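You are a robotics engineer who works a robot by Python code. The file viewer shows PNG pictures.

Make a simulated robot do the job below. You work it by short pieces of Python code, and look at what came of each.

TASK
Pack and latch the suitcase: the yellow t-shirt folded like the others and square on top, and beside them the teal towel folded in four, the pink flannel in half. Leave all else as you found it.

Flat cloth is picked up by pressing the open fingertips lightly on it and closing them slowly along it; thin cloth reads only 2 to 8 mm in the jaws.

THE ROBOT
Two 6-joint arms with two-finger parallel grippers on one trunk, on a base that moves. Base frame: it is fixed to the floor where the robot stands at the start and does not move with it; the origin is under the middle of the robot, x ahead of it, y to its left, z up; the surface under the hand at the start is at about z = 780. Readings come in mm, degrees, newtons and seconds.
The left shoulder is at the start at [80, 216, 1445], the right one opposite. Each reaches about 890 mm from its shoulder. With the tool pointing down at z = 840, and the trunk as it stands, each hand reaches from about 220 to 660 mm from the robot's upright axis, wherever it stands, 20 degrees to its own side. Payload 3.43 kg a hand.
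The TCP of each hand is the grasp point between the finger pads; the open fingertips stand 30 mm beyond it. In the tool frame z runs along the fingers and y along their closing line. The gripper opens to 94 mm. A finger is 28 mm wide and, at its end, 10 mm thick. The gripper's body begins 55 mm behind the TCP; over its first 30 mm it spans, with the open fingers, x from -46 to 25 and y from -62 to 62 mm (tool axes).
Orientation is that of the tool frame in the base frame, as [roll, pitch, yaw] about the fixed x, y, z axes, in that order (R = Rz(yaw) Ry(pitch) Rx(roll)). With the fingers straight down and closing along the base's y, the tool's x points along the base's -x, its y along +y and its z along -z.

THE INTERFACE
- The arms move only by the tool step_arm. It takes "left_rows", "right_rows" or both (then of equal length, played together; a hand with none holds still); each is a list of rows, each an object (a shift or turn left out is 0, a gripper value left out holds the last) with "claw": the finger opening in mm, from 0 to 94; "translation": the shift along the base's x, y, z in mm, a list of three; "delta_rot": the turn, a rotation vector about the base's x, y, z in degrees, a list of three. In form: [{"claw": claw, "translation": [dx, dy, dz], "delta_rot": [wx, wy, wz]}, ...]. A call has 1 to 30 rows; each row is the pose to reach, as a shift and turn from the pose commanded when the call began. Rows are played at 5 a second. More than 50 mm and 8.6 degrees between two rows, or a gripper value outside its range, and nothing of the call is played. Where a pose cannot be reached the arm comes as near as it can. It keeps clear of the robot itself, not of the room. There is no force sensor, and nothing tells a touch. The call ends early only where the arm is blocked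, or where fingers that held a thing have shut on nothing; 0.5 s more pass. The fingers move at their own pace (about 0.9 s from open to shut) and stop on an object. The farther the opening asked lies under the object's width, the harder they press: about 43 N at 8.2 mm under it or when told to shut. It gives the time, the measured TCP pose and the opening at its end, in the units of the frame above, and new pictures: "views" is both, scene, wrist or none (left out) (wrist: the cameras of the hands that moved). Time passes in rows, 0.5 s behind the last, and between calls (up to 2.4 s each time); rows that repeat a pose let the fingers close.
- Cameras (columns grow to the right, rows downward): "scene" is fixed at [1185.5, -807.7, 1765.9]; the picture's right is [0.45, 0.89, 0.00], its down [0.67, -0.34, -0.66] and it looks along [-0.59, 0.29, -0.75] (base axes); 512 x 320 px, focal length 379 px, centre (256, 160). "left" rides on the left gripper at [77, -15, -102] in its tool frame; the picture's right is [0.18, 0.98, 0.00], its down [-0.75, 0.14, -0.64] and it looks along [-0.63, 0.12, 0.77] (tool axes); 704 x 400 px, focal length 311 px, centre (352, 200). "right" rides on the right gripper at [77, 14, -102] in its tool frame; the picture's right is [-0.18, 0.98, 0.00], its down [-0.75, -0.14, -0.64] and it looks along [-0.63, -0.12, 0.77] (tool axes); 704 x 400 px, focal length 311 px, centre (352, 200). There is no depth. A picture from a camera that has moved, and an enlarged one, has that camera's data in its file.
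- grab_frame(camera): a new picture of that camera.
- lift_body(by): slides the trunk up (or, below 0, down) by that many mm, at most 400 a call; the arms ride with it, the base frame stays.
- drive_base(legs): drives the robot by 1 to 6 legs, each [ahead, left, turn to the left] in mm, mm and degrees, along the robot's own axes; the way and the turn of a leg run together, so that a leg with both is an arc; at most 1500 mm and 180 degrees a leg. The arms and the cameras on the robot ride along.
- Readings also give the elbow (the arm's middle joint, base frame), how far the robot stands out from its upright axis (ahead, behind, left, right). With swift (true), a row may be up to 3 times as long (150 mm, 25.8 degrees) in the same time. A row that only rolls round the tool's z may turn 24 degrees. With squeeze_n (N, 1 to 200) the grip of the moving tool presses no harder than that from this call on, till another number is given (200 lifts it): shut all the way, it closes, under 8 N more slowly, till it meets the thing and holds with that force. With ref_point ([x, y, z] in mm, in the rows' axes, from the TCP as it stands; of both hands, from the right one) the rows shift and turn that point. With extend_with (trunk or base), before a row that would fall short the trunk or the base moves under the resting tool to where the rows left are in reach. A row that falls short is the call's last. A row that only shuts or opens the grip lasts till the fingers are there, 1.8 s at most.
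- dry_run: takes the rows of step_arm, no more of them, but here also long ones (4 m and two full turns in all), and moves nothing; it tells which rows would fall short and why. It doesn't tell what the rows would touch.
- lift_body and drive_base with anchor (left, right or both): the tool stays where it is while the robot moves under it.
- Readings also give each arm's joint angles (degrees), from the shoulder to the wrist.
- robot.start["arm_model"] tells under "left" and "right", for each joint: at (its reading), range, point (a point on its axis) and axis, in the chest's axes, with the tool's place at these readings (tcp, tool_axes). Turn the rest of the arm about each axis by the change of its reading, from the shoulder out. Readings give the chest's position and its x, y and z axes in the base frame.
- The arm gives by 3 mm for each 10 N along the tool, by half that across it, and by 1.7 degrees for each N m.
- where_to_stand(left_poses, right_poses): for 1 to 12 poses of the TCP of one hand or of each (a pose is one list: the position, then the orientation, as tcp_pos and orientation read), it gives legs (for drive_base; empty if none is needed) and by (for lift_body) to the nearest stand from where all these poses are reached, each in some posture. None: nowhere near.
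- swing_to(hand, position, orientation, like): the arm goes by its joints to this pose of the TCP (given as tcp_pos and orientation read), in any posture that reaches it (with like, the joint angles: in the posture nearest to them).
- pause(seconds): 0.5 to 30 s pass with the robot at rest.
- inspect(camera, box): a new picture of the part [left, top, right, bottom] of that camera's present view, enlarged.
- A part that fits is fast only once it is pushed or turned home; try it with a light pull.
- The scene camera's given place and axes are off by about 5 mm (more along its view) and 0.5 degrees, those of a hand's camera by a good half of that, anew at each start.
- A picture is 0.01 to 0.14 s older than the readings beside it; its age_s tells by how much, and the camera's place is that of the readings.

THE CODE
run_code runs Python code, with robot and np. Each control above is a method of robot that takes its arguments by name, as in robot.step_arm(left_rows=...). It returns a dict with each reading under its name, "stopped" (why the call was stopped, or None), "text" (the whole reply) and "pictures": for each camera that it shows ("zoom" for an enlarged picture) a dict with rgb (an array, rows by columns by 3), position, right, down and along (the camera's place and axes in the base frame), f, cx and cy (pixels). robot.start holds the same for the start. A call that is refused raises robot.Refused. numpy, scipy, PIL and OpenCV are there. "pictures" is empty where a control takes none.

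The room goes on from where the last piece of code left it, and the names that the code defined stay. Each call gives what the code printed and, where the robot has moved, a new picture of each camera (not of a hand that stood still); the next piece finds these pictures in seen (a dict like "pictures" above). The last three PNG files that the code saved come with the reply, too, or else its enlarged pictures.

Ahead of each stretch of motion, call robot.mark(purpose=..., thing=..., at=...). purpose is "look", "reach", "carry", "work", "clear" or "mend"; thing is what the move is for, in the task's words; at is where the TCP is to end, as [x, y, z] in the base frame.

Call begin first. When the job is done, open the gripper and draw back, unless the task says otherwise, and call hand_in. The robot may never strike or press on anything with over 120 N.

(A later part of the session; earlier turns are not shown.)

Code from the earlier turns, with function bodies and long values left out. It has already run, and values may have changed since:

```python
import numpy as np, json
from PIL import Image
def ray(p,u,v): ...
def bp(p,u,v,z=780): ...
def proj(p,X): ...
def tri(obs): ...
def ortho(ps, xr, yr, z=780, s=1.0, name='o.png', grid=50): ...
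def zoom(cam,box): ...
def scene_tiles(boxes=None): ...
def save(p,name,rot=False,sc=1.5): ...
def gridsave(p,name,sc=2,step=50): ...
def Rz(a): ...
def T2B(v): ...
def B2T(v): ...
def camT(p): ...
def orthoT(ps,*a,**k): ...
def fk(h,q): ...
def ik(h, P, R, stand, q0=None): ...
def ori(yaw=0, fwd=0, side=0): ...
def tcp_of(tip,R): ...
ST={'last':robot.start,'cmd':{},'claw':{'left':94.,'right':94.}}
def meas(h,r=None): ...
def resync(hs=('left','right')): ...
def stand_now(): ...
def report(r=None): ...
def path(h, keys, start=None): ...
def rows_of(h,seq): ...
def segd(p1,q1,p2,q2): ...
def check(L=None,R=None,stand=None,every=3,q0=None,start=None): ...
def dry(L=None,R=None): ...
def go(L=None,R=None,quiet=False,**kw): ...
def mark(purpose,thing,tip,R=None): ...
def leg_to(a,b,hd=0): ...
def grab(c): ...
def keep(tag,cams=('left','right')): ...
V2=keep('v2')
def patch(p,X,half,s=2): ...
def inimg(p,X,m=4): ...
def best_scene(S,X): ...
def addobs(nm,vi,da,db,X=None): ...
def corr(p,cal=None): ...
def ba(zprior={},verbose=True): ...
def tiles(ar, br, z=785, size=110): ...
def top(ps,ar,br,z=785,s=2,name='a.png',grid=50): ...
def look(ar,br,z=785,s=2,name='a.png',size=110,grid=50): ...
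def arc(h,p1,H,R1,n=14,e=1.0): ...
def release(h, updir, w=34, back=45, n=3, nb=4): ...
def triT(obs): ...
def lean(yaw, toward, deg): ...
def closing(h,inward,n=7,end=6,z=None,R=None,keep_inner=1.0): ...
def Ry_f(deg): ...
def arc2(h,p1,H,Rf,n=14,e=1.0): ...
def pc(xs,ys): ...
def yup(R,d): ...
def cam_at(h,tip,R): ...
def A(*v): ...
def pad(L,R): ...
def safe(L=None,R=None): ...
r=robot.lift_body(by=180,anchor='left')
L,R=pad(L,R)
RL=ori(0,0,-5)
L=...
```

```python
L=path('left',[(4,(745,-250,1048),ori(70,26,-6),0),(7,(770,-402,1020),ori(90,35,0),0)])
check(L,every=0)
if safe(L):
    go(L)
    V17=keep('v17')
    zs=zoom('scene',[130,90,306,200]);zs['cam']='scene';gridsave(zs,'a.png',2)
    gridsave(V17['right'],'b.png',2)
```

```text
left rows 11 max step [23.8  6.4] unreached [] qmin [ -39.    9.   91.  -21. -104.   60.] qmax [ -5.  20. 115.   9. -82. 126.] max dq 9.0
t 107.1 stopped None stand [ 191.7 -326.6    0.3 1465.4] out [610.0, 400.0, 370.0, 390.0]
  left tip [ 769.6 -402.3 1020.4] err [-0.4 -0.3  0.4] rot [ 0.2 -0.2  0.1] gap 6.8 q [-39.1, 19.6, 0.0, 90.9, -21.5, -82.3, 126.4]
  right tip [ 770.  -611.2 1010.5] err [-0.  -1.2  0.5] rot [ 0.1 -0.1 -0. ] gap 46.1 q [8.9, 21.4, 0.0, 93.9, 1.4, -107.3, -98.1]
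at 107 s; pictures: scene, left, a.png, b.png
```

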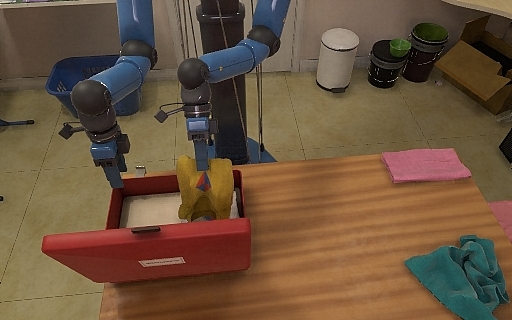

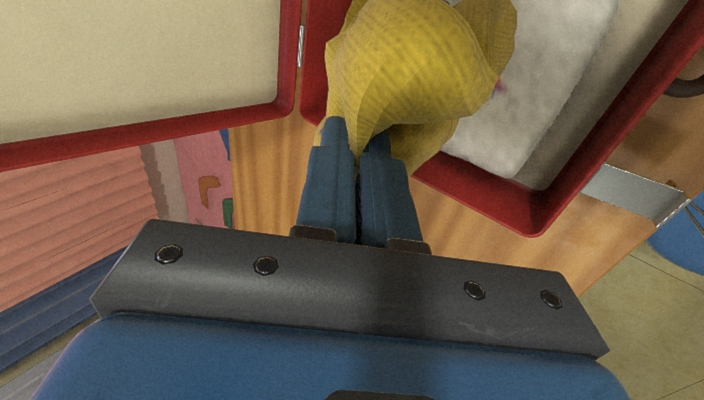

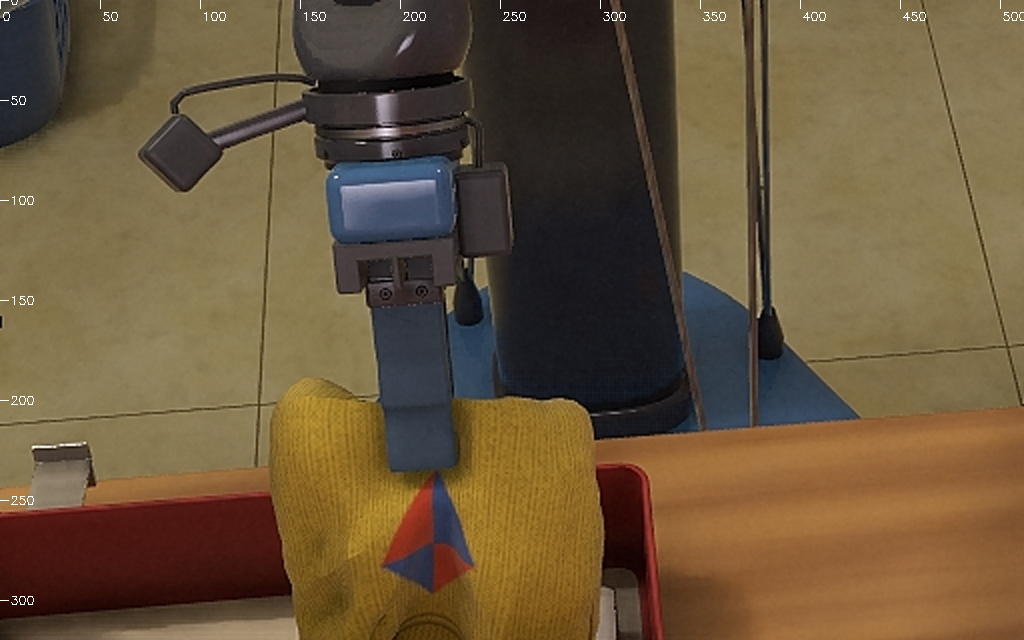

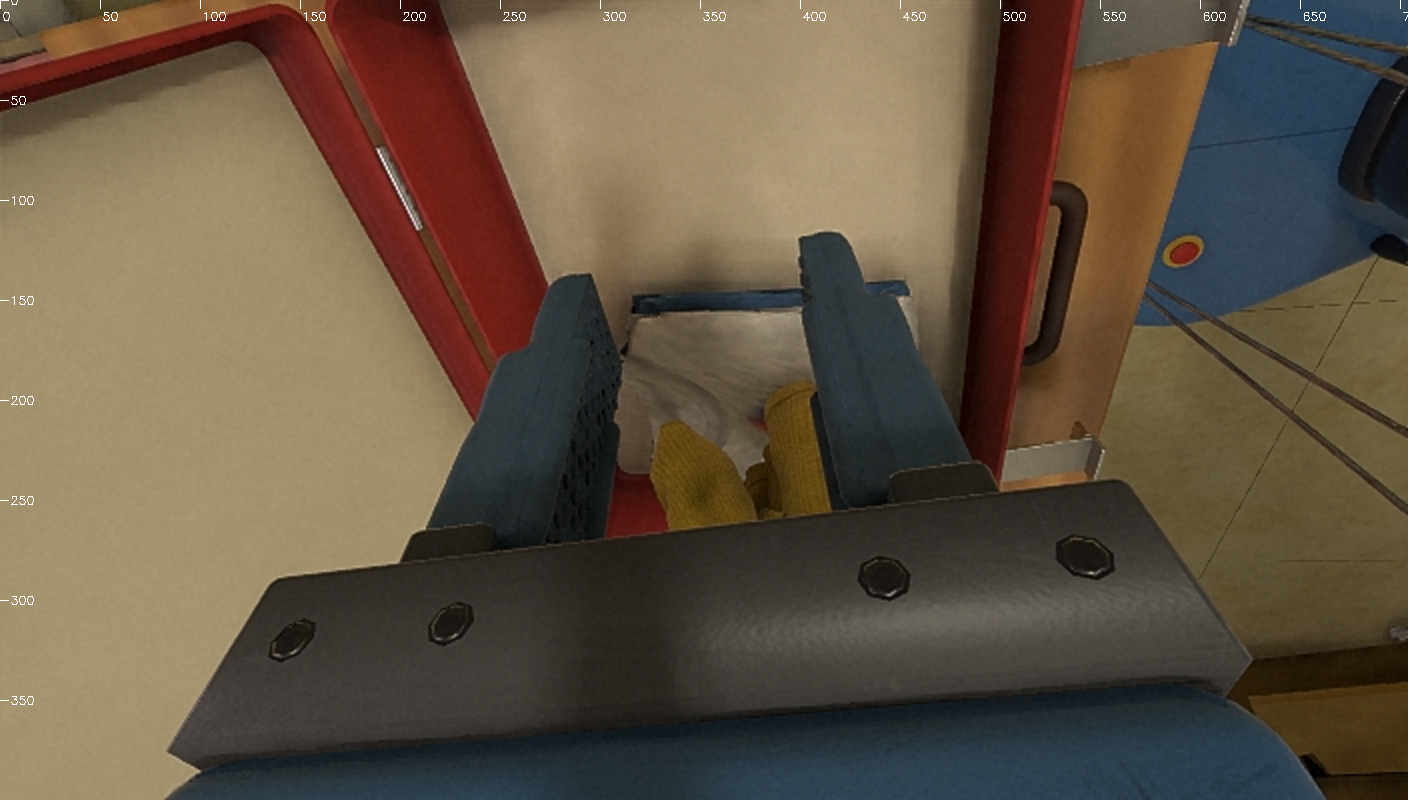

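```python
def bpb(p,u,v,b):
    o,d=ray(camT(corr(p)),u,v);return np.round(o+d*(b-o[1])/d[1])
zr=zoom('right',[290,160,450,251]);zr['cam']='right';gridsave(zr,'b.png',1.5)
zs=zoom('scene',[150,150,270,225]);zs['cam']='scene';gridsave(zs,'a.png',2)
for b in(-460,-475,-490): print(b,bpb(V17['right'],395,192,b),bpb(V17['right'],335,211,b))
```

```text
-460 [ 770. -460.  859.] [ 836. -460.  887.]
-475 [ 768. -475.  877.] [ 830. -475.  903.]
-490 [ 766. -490.  896.] [ 824. -490.  920.]
at 109 s; pictures: b.png, a.png
```

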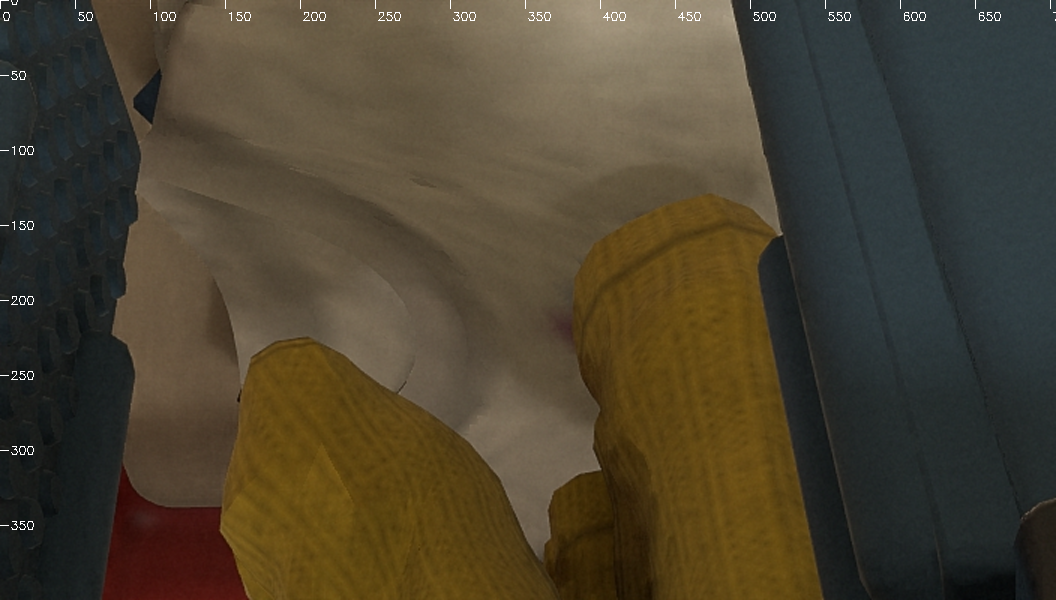

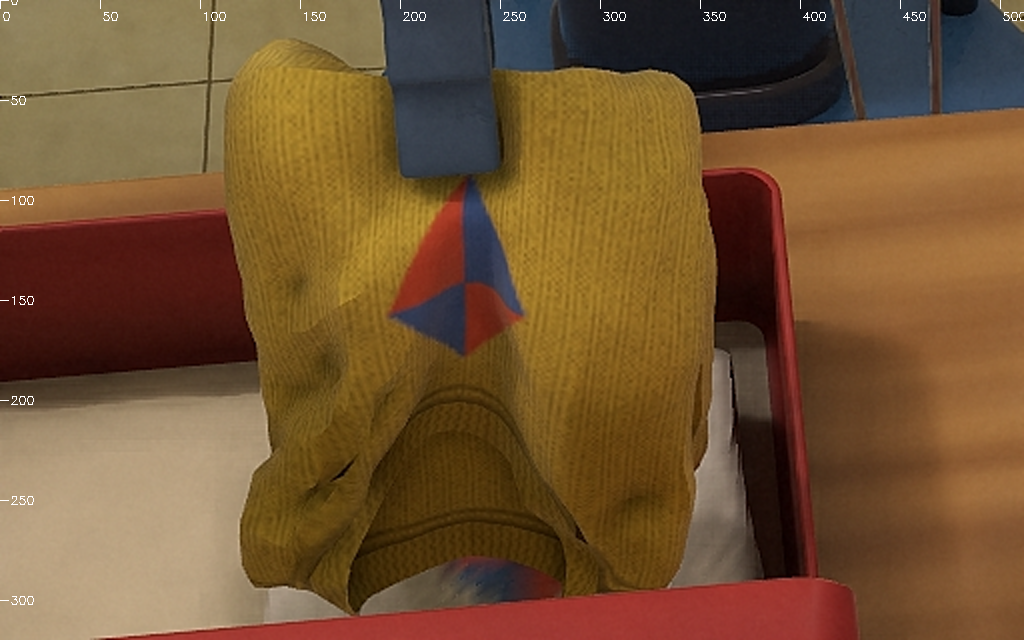

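```python
L=path('left',[(5,(862,-407,1000),ori(90,52,0),0),(3,(862,-407,968),ori(90,55,0),0),(4,(815,-407,945),ori(90,55,0),0),(4,(768,-407,905),ori(90,48,0),0)])
check(L,every=0)
if safe(L):
    go(L)
    V18=keep('v18')
    zr=zoom('right',[250,120,490,256]);zr['cam']='right';gridsave(zr,'b.png',1.5)
    zs=zoom('scene',[150,150,270,225]);zs['cam']='scene';gridsave(zs,'a.png',2)
```

```text
left rows 16 max step [27.4  3.4] unreached [] qmin [-43.  14.  64. -44. -77. 127.] qmax [-36.  25.  86. -23. -47. 148.] max dq 6.0
t 112.5 stopped None stand [ 191.5 -326.1    0.3 1465.4] out [610.0, 400.0, 370.0, 390.0]
  left tip [ 767.3 -406.8  905.3] err [-0.7  0.2  0.3] rot [-0.1  0.   0. ] gap 6.5 q [-42.9, 14.0, 0.0, 71.8, -38.7, -53.4, 147.2]
  right tip [ 769.8 -610.8 1010.7] err [-0.2 -0.8  0.7] rot [ 0.1 -0.1 -0. ] gap 46.1 q [8.9, 21.4, 0.0, 93.9, 1.4, -107.3, -98.1]
at 113 s; pictures: scene, left, b.png, a.png
```

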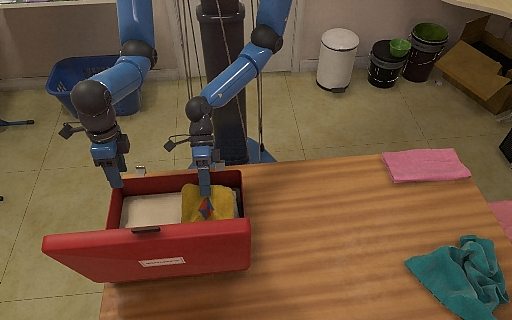

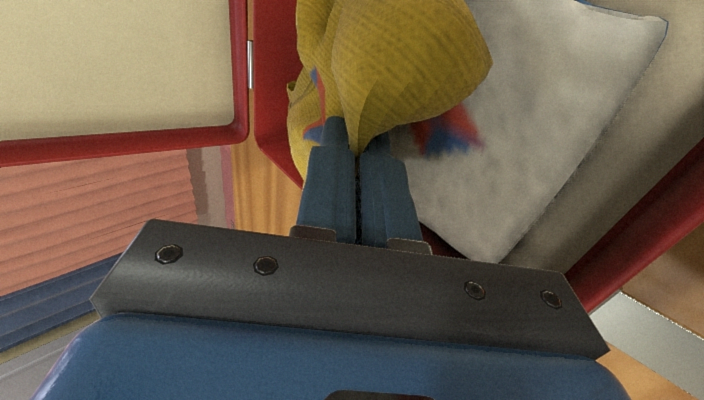

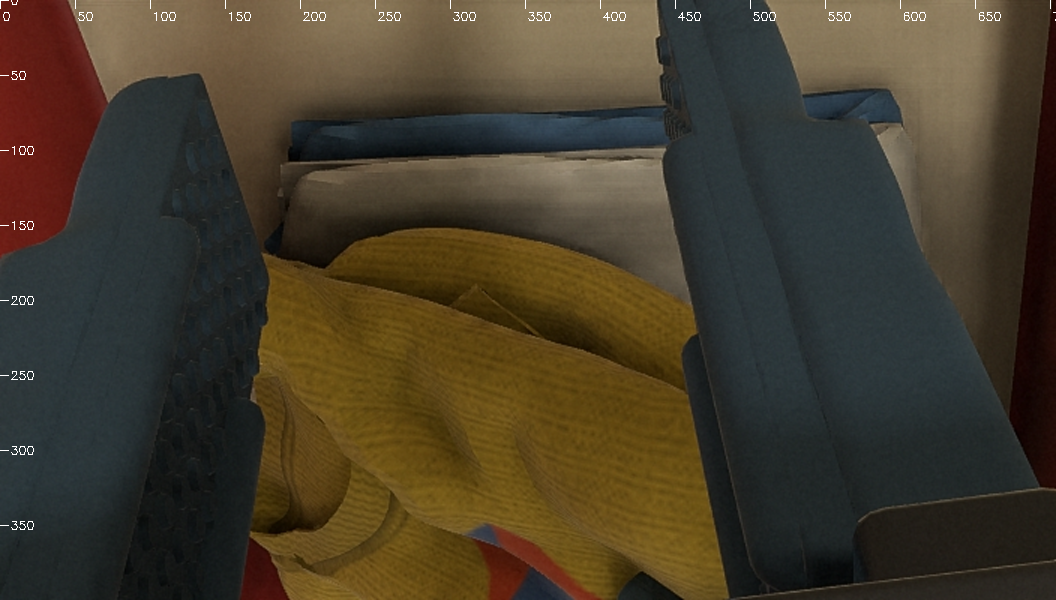

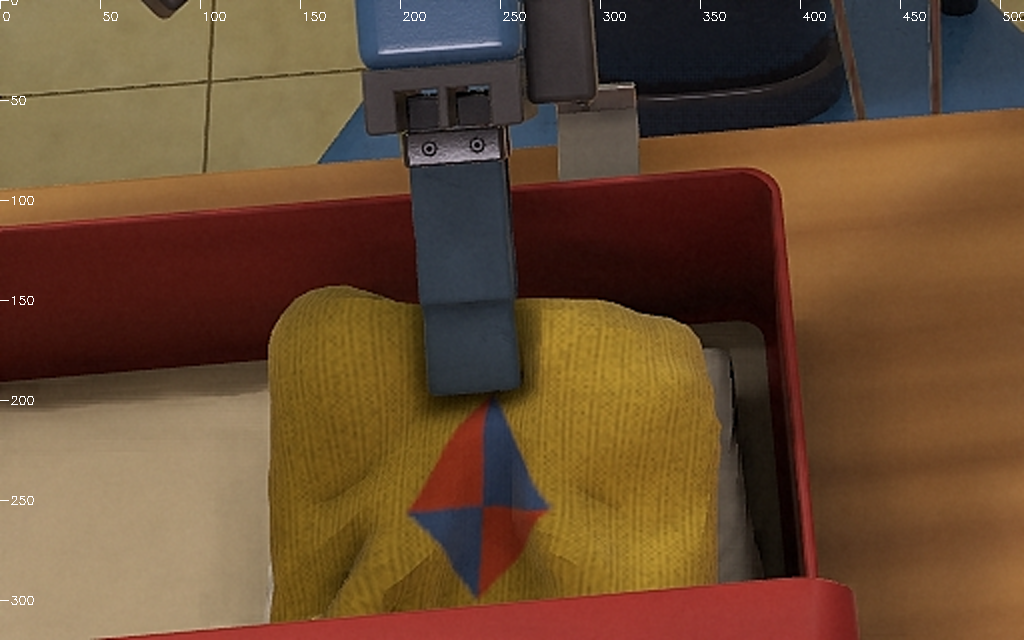

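```python
L=path('left',[(3,(750,-407,872),ori(90,40,0),0),(3,(742,-407,846),ori(90,32,0),0)])
R=path('right',[(6,(800,-600,990),ori(90,6,0),94)])
check(L,R,every=0)
if safe(L,R):
    go(L,R)
    V19=keep('v19')
    top([V19['right']],(660,940),(-560,-290),z=830,s=3,name='a.png',grid=25)
    zr=zoom('right',[230,100,530,270]);zr['cam']='right';gridsave(zr,'b.png',1.5)
    zs=zoom('scene',[165,165,265,228]);zs['cam']='scene';gridsave(zs,'c.png',2)
```

```text
left rows 6 max step [12.5  2.7] unreached [] qmin [-43.  14.  62. -36. -58. 139.] qmax [-41.  18.  70. -24. -54. 146.] max dq 2.0
right rows 6 max step [6.4 0.3] unreached [] qmin [   7.   22.   82.    1. -106.  -98.] qmax [   8.   26.   92.    1. -103.  -96.] max dq 2.0
arm axis clearance 215
t 117.4 stopped None stand [ 191.5 -326.2    0.3 1465.4] out [670.0, 400.0, 370.0, 380.0]
  left tip [ 741.9 -407.4  846.5] err [-0.1 -0.4  0.5] rot [0.2 0.1 0.2] gap 6.5 q [-41.0, 18.6, 0.0, 62.2, -24.3, -58.1, 139.6]
  right tip [ 800.3 -600.9  990.9] err [ 0.3 -0.9  0.9] rot [ 0.4 -0.1 -0. ] gap 94.0 q [7.2, 26.4, 0.0, 82.5, 1.1, -102.9, -96.6]
at 118 s; pictures: scene, right, left, a.png, b.png, c.png
```

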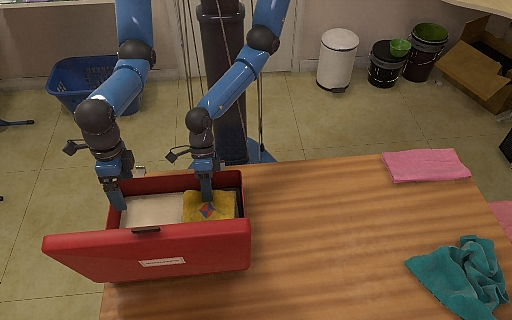

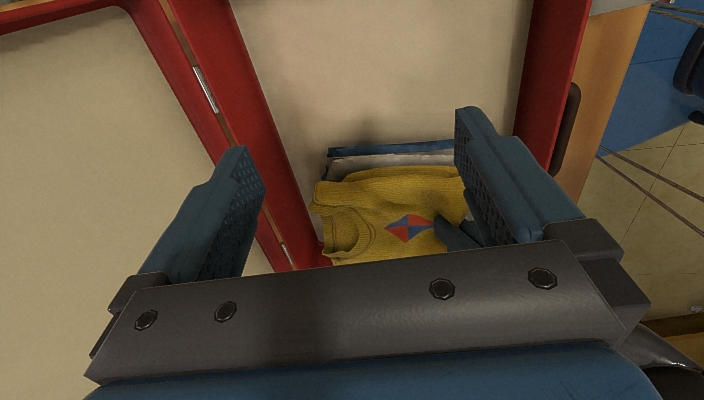

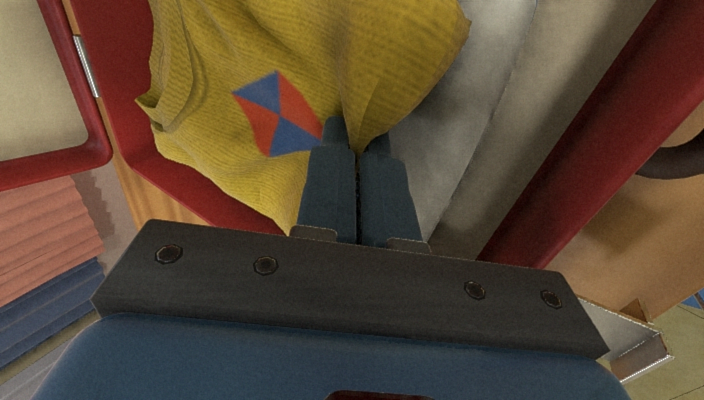

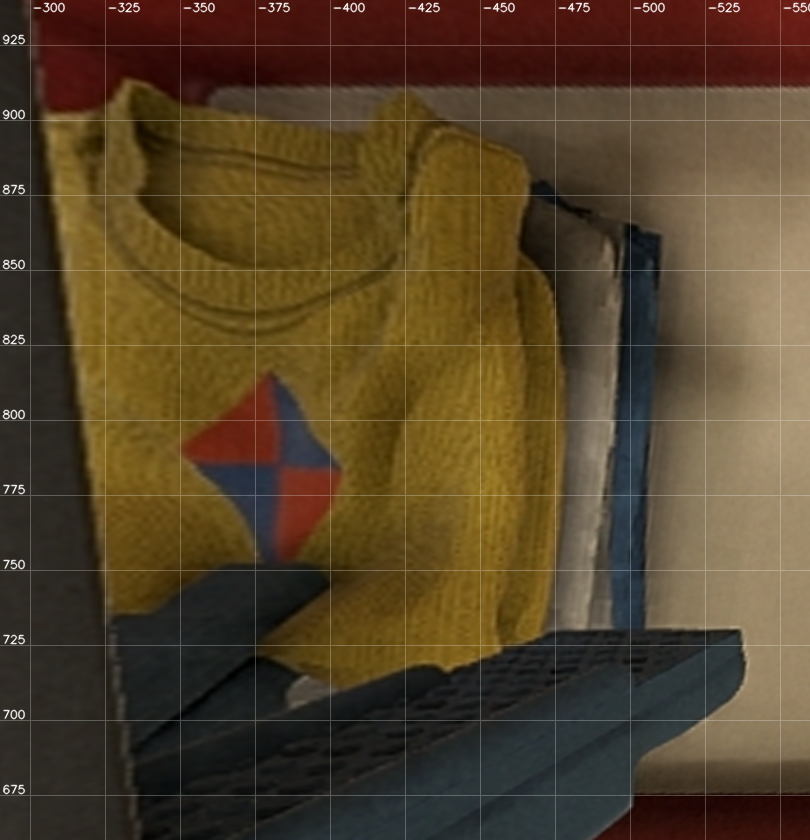

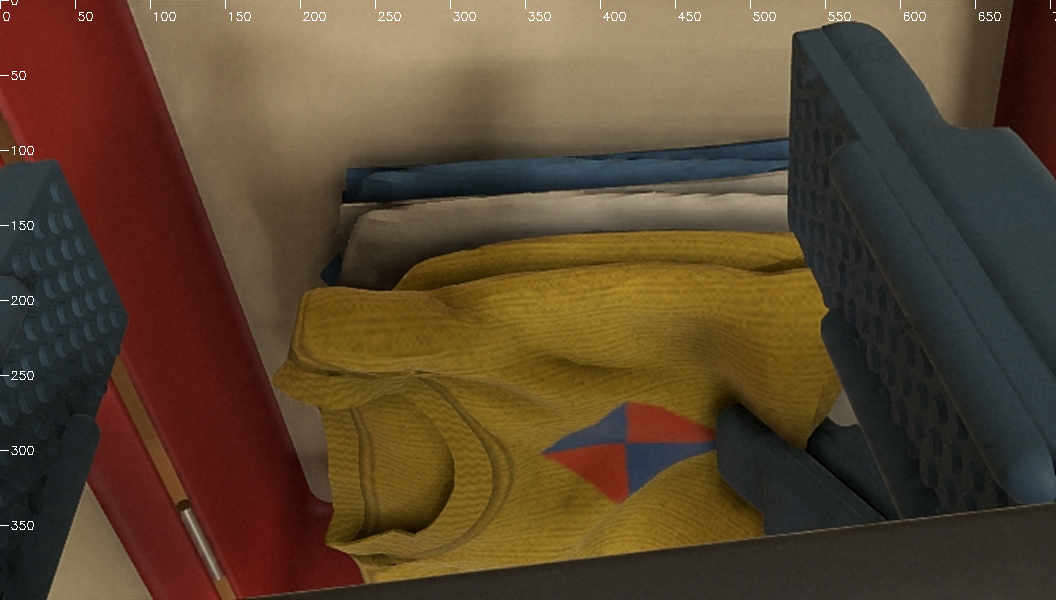

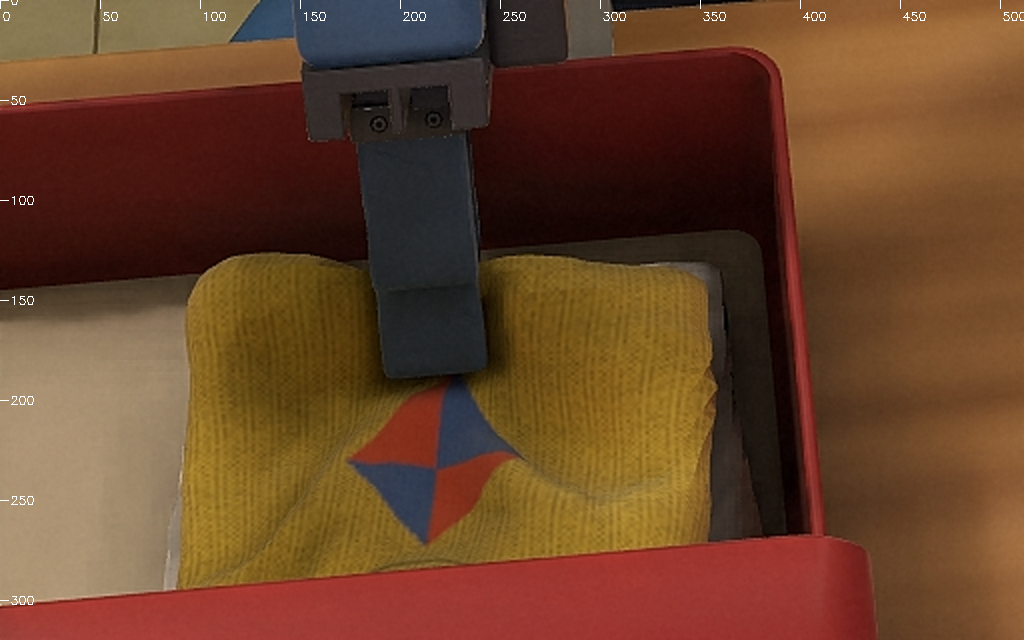

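```python
zr=zoom('right',[300,150,400,207]);zr['cam']='right'
im=np.clip((zr['rgb']/255.)**.7*290,0,255).astype(np.uint8);Image.fromarray(im).resize((1056,600),Image.LANCZOS).save('a.png')
zl=zoom('left',[110,0,330,125]);im=np.clip((zl['rgb']/255.)**.8*280,0,255).astype(np.uint8);Image.fromarray(im).resize((1056,600),Image.LANCZOS).save('b.png')
```

```text
at 118 s; pictures: a.png, b.png
```

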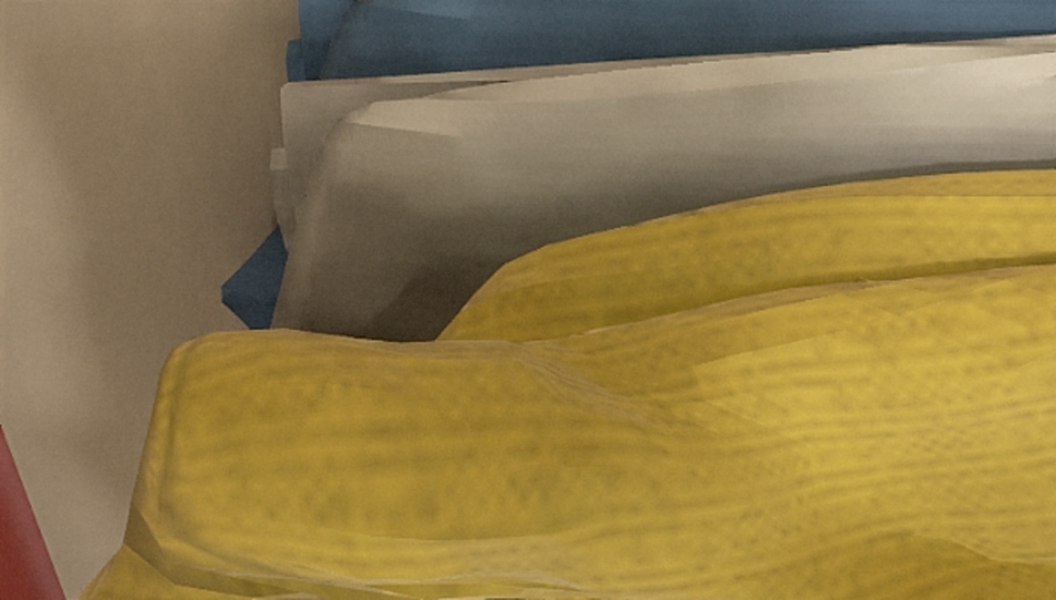

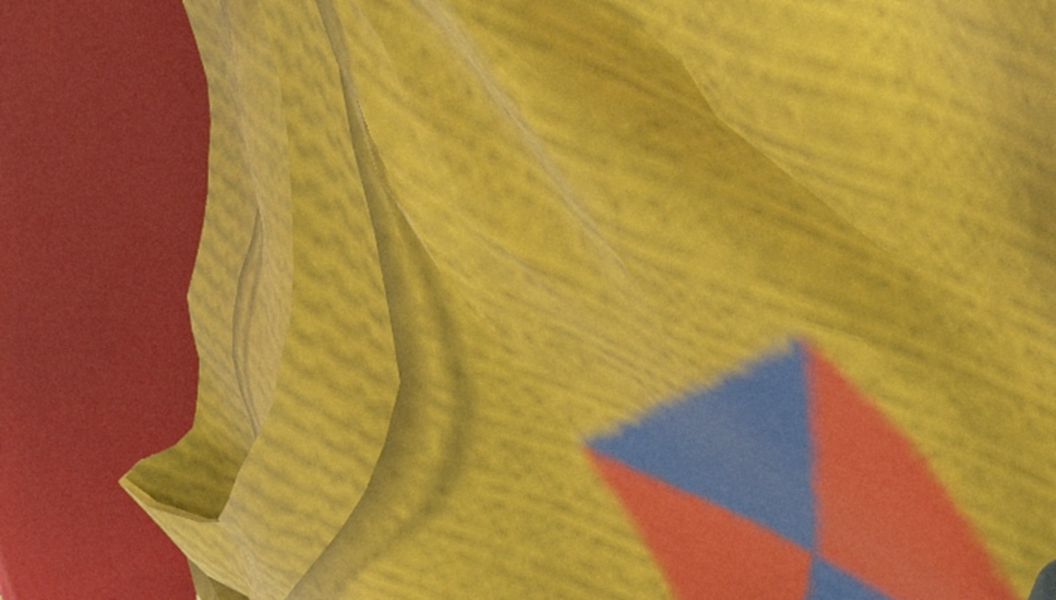

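```python
L=path('left',[(3,(760,-407,905),ori(90,45,0),0),(4,(825,-407,975),ori(90,52,0),0),(2,(855,-407,993),ori(90,52,0),0),(3,(903,-407,988),ori(90,50,0),0)])
check(L,every=0)
if safe(L):
    mark('mend','yellow t-shirt',L[-1][0],L[-1][1])
    go(L)
    V20=keep('v20')
    zr=zoom('right',[200,120,460,268]);zr['cam']='right';gridsave(zr,'b.png',1.5)
```

```text
left rows 12 max step [24.8  4.3] unreached [] qmin [-43.  14.  57. -37. -58. 136.] qmax [-34.  32.  76. -28. -50. 144.] max dq 6.0
t 121.6 stopped None stand [ 192.  -326.2    0.3 1465.4] out [720.0, 400.0, 370.0, 380.0]
  left tip [ 902.8 -407.9  988.6] err [-0.2 -0.9  0.6] rot [ 0.2 -0.3 -0. ] gap 6.5 q [-33.8, 32.0, 0.0, 57.7, -33.9, -49.8, 136.2]
  right tip [ 800.5 -600.9  990.7] err [ 0.5 -0.9  0.7] rot [ 0.4 -0.1 -0. ] gap 94.0 q [7.2, 26.3, 0.0, 82.5, 1.1, -102.9, -96.6]
at 122 s; pictures: scene, left, b.png
```

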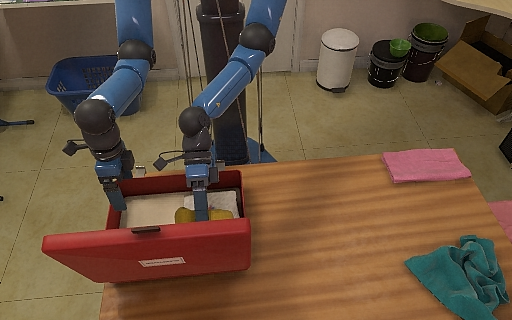

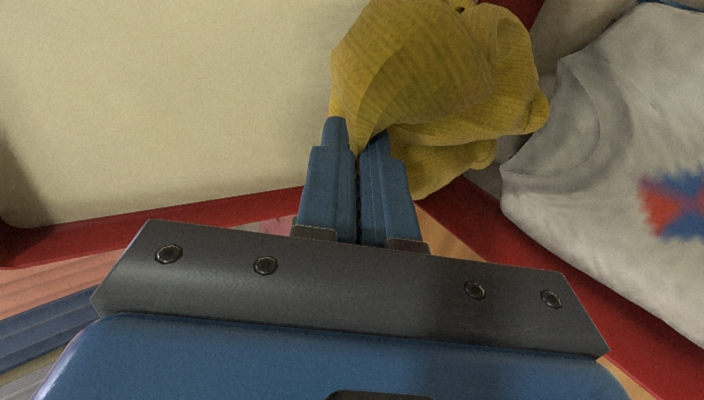

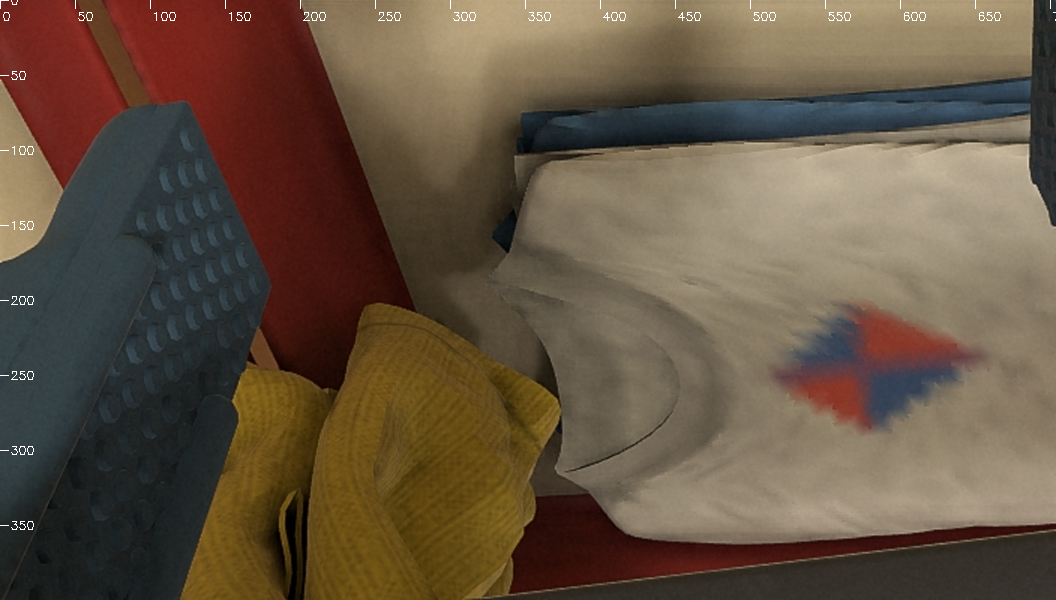

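```python
L=path('left',[(2,(897,-407,966),ori(90,52,0),0),(3,(850,-407,950),ori(90,55,0),0),(4,(790,-407,920),ori(90,52,0),0),(3,(750,-407,885),ori(90,44,0),0)])
check(L,every=0)
if safe(L):
    mark('mend','yellow t-shirt',L[-1][0],L[-1][1])
    go(L)
    V21=keep('v21')
    zr=zoom('right',[270,130,470,244]);zr['cam']='right'
    def bright(p,name,g=.7,k=290,sc=1.5):
        im=np.clip((p['rgb']/255.)**g*k,0,255).astype(np.uint8);q=dict(p);q['rgb']=im;gridsave(q,name,sc)
    bright(zr,'b.png')
```

```text
left rows 12 max step [19.2  2.7] unreached [] qmin [-44.  14.  54. -44. -55. 139.] qmax [-34.  32.  71. -36. -45. 149.] max dq 4.0
t 125.3 stopped None stand [ 191.5 -326.1    0.3 1465.4] out [670.0, 400.0, 370.0, 380.0]
  left tip [ 749.3 -407.5  885.8] err [-0.7 -0.5  0.8] rot [ 0.3 -0.2  0.2] gap 6.5 q [-43.8, 13.7, 0.0, 70.6, -36.1, -55.3, 146.9]
  right tip [ 800.2 -600.9  990.9] err [ 0.2 -0.9  0.9] rot [ 0.4 -0.1 -0. ] gap 94.0 q [7.2, 26.3, 0.0, 82.5, 1.1, -102.9, -96.6]
at 125 s; pictures: scene, left, b.png
```

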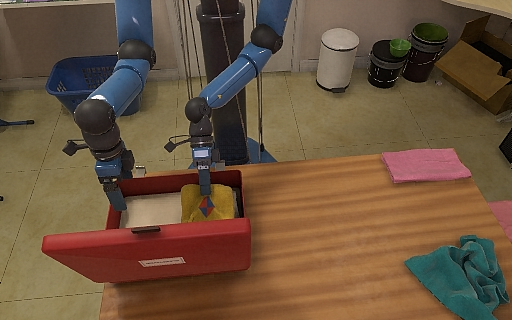

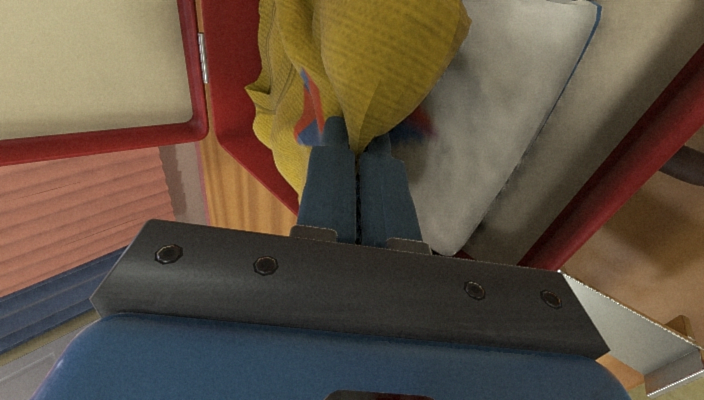

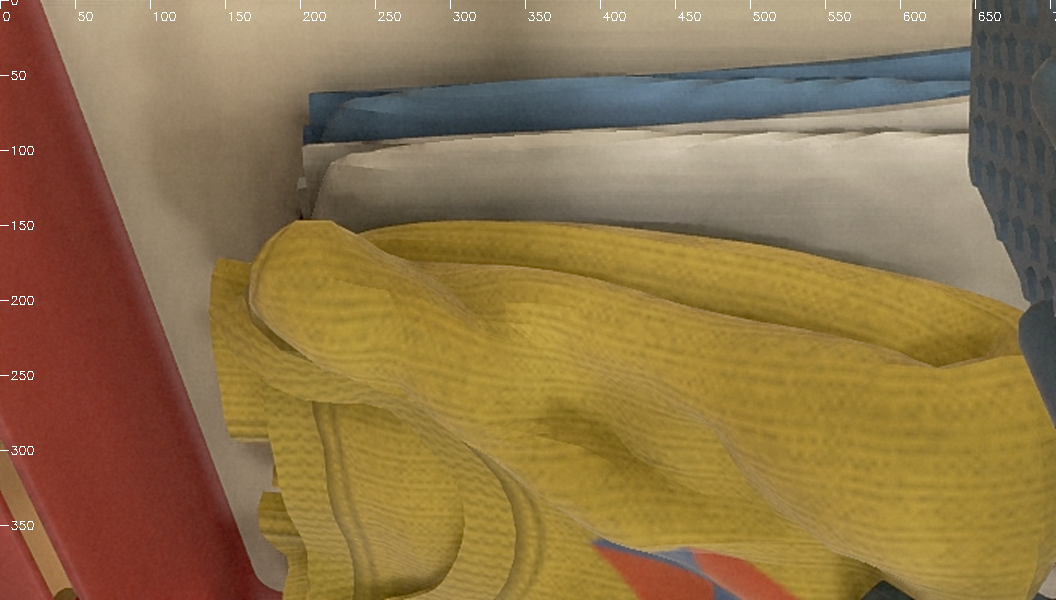

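```python
L=path('left',[(3,(737,-408,858),ori(90,36,0),0),(2,(735,-408,843),ori(90,30,0),0)])
if safe(L):
    mark('carry','yellow t-shirt',L[-1][0],L[-1][1])
    go(L)
    V22=keep('v22')
    zr=zoom('right',[280,130,490,270]);zr['cam']='right'
    a=top([V22['right'],zr],(660,940),(-540,-290),z=835,s=2.5,name='a.png',grid=25)
    zs=zoom('scene',[165,165,265,228]);zs['cam']='scene'
    b=top([zs],(660,940),(-540,-290),z=835,s=2.5,name='a.png',grid=25)
    Image.fromarray(np.hstack([a,b])).save('a.png')
```

```text
t 127.0 stopped None stand [ 191.9 -326.1    0.3 1465.4] out [670.0, 400.0, 370.0, 380.0]
  left tip [ 734.2 -409.1  844. ] err [-0.8 -1.1  1. ] rot [-0.2 -0.   0.2] gap 6.1 q [-41.1, 18.3, 0.0, 62.9, -22.2, -59.5, 138.7]
  right tip [ 800.5 -600.9  990.7] err [ 0.5 -0.9  0.7] rot [ 0.4 -0.1 -0. ] gap 94.0 q [7.2, 26.3, 0.0, 82.5, 1.1, -102.9, -96.6]
at 128 s; pictures: scene, left, a.png
```

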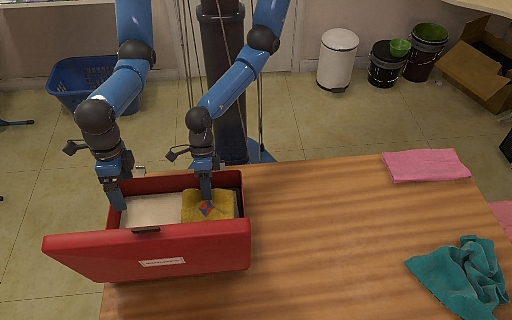

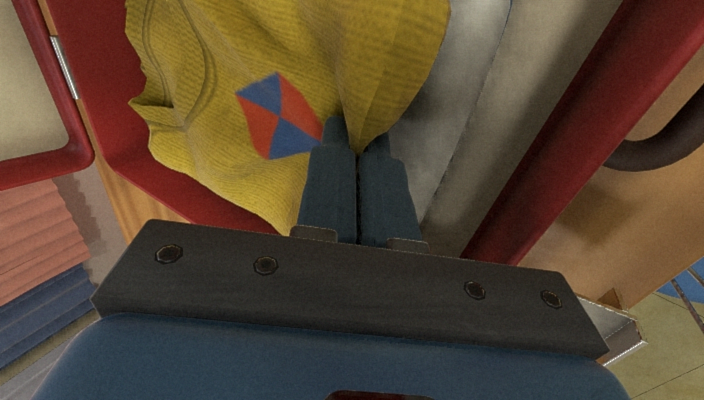

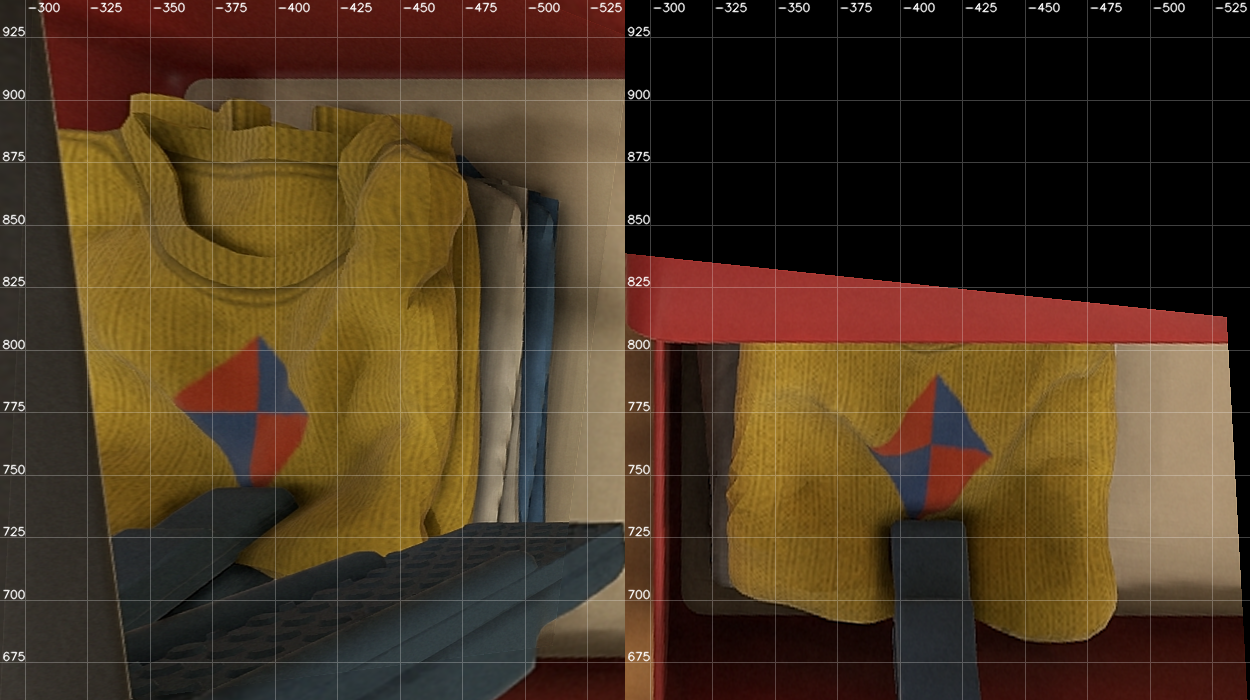

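```python
p=A(730,-404,841)
L=path('left',[(2,p,ori(90,28),0)])
L+=path('left',[(1,p,ori(90,27),16),(4,p+[-22,0,5],ori(90,16),54),(2,p+[-28,0,18],ori(90,12),56),(4,p+[-32,0,90],ori(90,10),56)],start=(p,ori(90,28),6))
check(L,every=0)
if safe(L):
    mark('clear','yellow t-shirt',L[-1][0],L[-1][1])
    go(L)
    V23=keep('v23')
    zr=zoom('right',[280,130,490,270]);zr['cam']='right'
    a=top([V23['right'],zr],(660,940),(-540,-290),z=835,s=2.5,name='a.png',grid=25)
    zs=zoom('scene',[165,165,265,228]);zs['cam']='scene'
    b=top([zs],(660,940),(-540,-290),z=835,s=2.5,name='a.png',grid=25)
    Image.fromarray(np.hstack([a,b])).save('a.png')
```

```text
left rows 13 max step [24.   2.8] unreached [] qmin [-41.  18.  63. -21. -92. 127.] qmax [-38.  21.  79.  -6. -60. 138.] max dq 5.0
t 131.7 stopped None stand [ 191.6 -326.     0.3 1465.4] out [670.0, 400.0, 370.0, 380.0]
  left tip [ 697.2 -404.6  932. ] err [-0.8 -0.6  1. ] rot [ 0.1 -0.  -0.1] gap 57.2 q [-37.7, 21.4, 0.0, 79.2, -6.1, -92.6, 126.5]
  right tip [ 800.3 -600.8  990.9] err [ 0.3 -0.8  0.9] rot [ 0.4 -0.1 -0. ] gap 94.0 q [7.2, 26.3, 0.0, 82.5, 1.1, -102.9, -96.6]
at 132 s; pictures: scene, left, a.png
```

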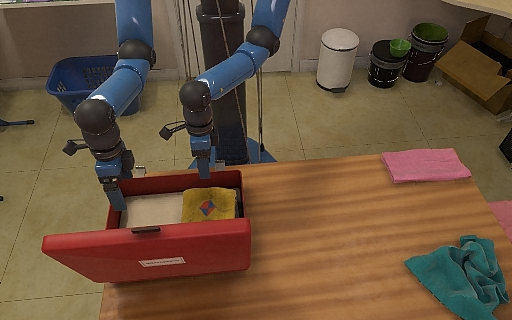

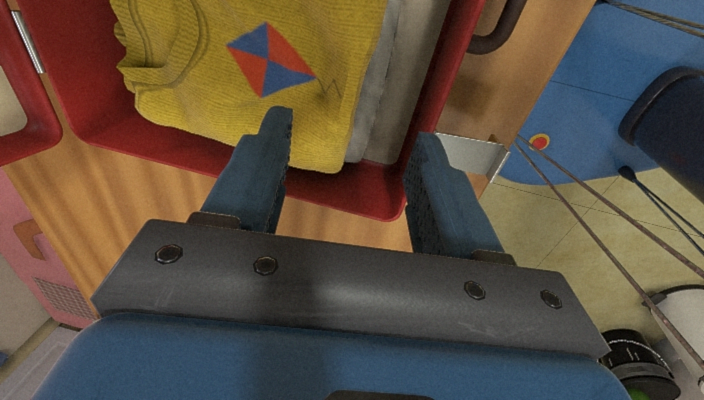

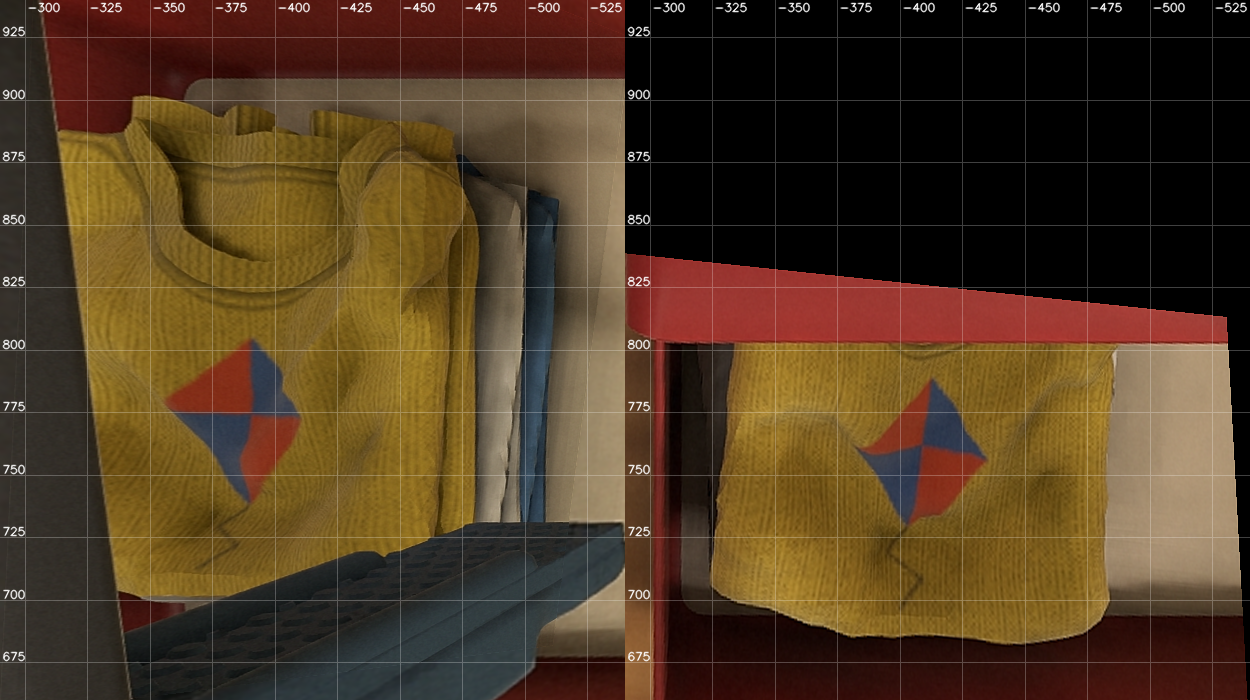

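```python
zl=zoom('left',[90,0,430,200]);zl['cam']='left'
top([V23['left'],zl],(660,940),(-520,-280),z=838,s=2.5,name='a.png',grid=25)
TS=look((880,1160),(90,440),z=792,s=2.6,name='b.png',grid=50,size=86)
save(V2['right'],'c.png',sc=2)
```

```text
at 132 s; pictures: a.png, b.png, c.png
```

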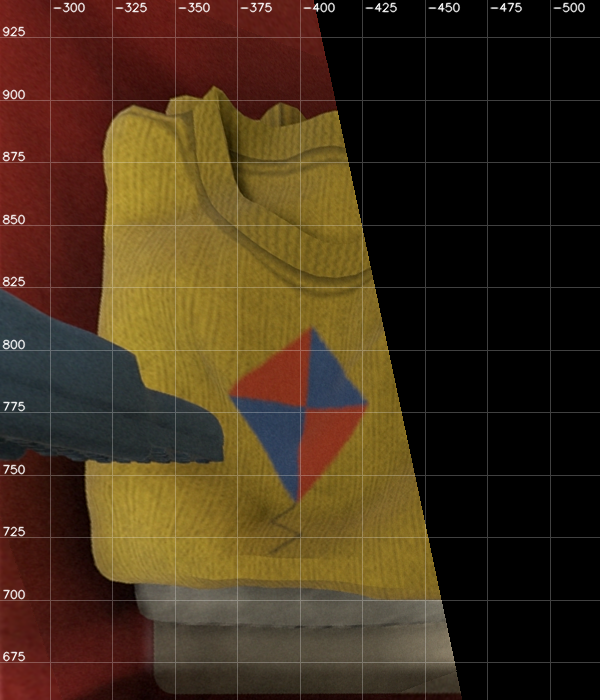

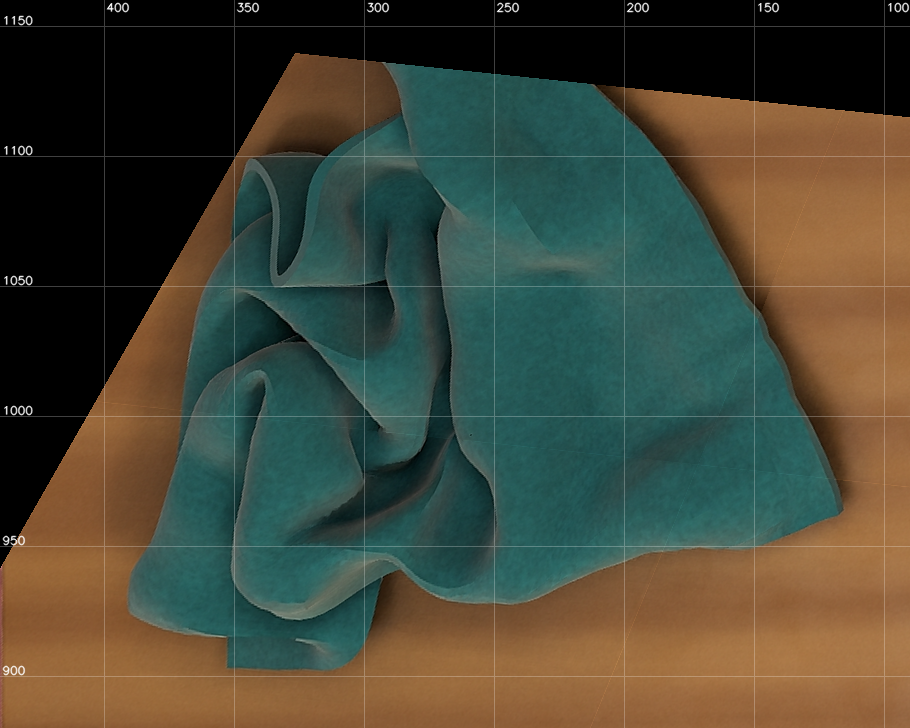

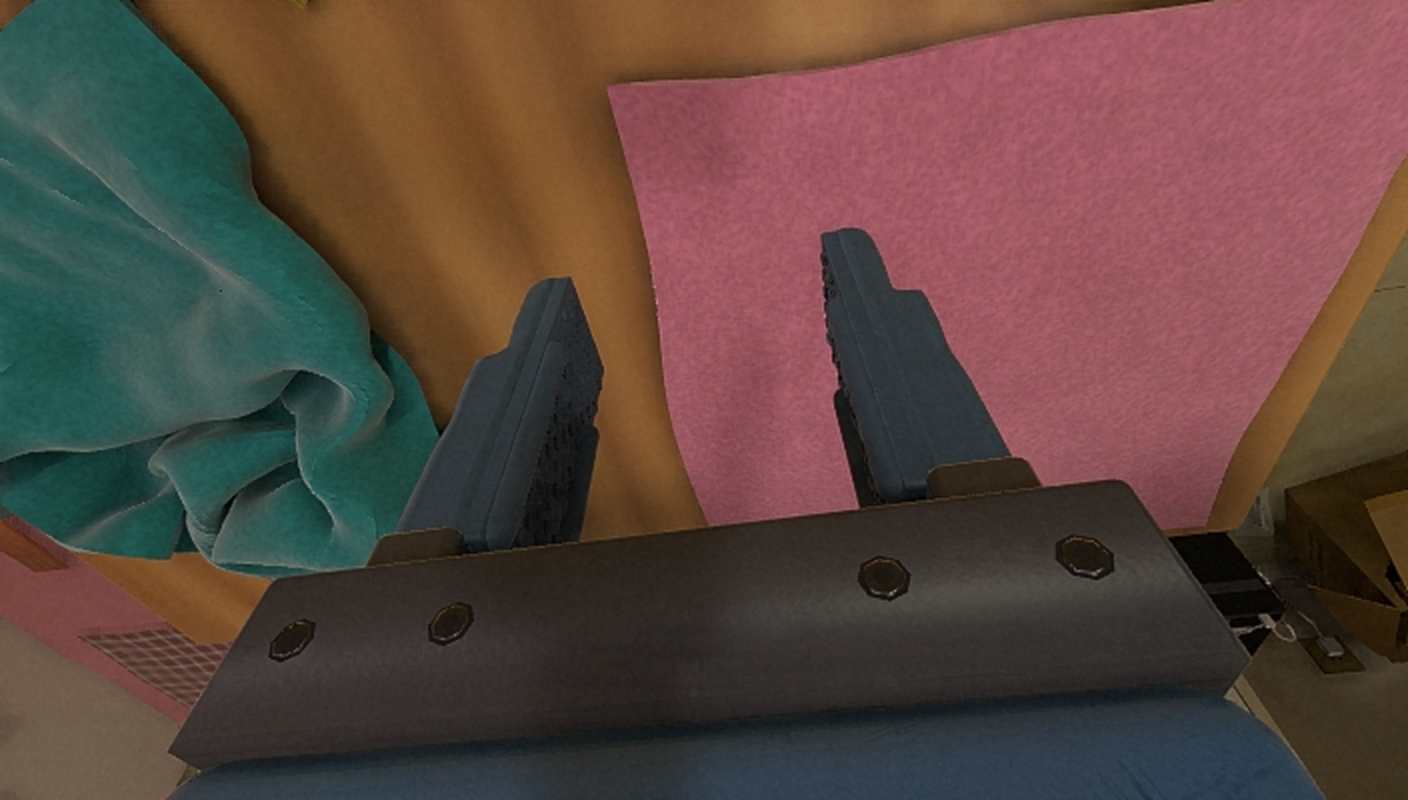

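```python
RL=ori(90,6)
L=path('left',[(3,(720,-402,875),RL,48),(4,(721,-402,826),RL,48)])
if safe(L):
    mark('mend','yellow t-shirt',(727,-402,836))
    go(L)
    L=closing('left',(1,0,0),n=6,end=9,z=826)
    r=go(L,squeeze_n=15)
    save(zoom('left',[170,0,490,182]),'a.png')
```

```text
t 133.6 stopped None stand [ 191.3 -326.     0.3 1465.4] out [670.0, 400.0, 370.0, 380.0]
  left tip [ 719.9 -402.1  827.2] err [-1.1 -0.1  1.2] rot [ 0.4 -0.1 -0.2] gap 48.2 q [-35.0, 30.7, 0.0, 45.6, -3.9, -71.4, 125.6]
  right tip [ 800.1 -600.8  991. ] err [ 0.1 -0.8  1. ] rot [ 0.4 -0.1 -0. ] gap 94.0 q [7.2, 26.3, 0.0, 82.5, 1.1, -102.9, -96.6]
t 136.4 stopped None stand [ 191.5 -326.1    0.3 1465.4] out [670.0, 400.0, 370.0, 380.0]
  left tip [ 739.6 -403.   827.5] err [-0.9 -1.   1.5] rot [ 0.1 -0.1 -0.1] gap 12.2 q [-33.7, 35.5, 0.0, 37.0, -3.7, -67.5, 124.6]
  right tip [ 800.2 -600.9  990.9] err [ 0.2 -0.9  0.9] rot [ 0.4 -0.1 -0. ] gap 94.0 q [7.2, 26.3, 0.0, 82.5, 1.1, -102.9, -96.6]
at 136 s; pictures: scene, left, a.png
```

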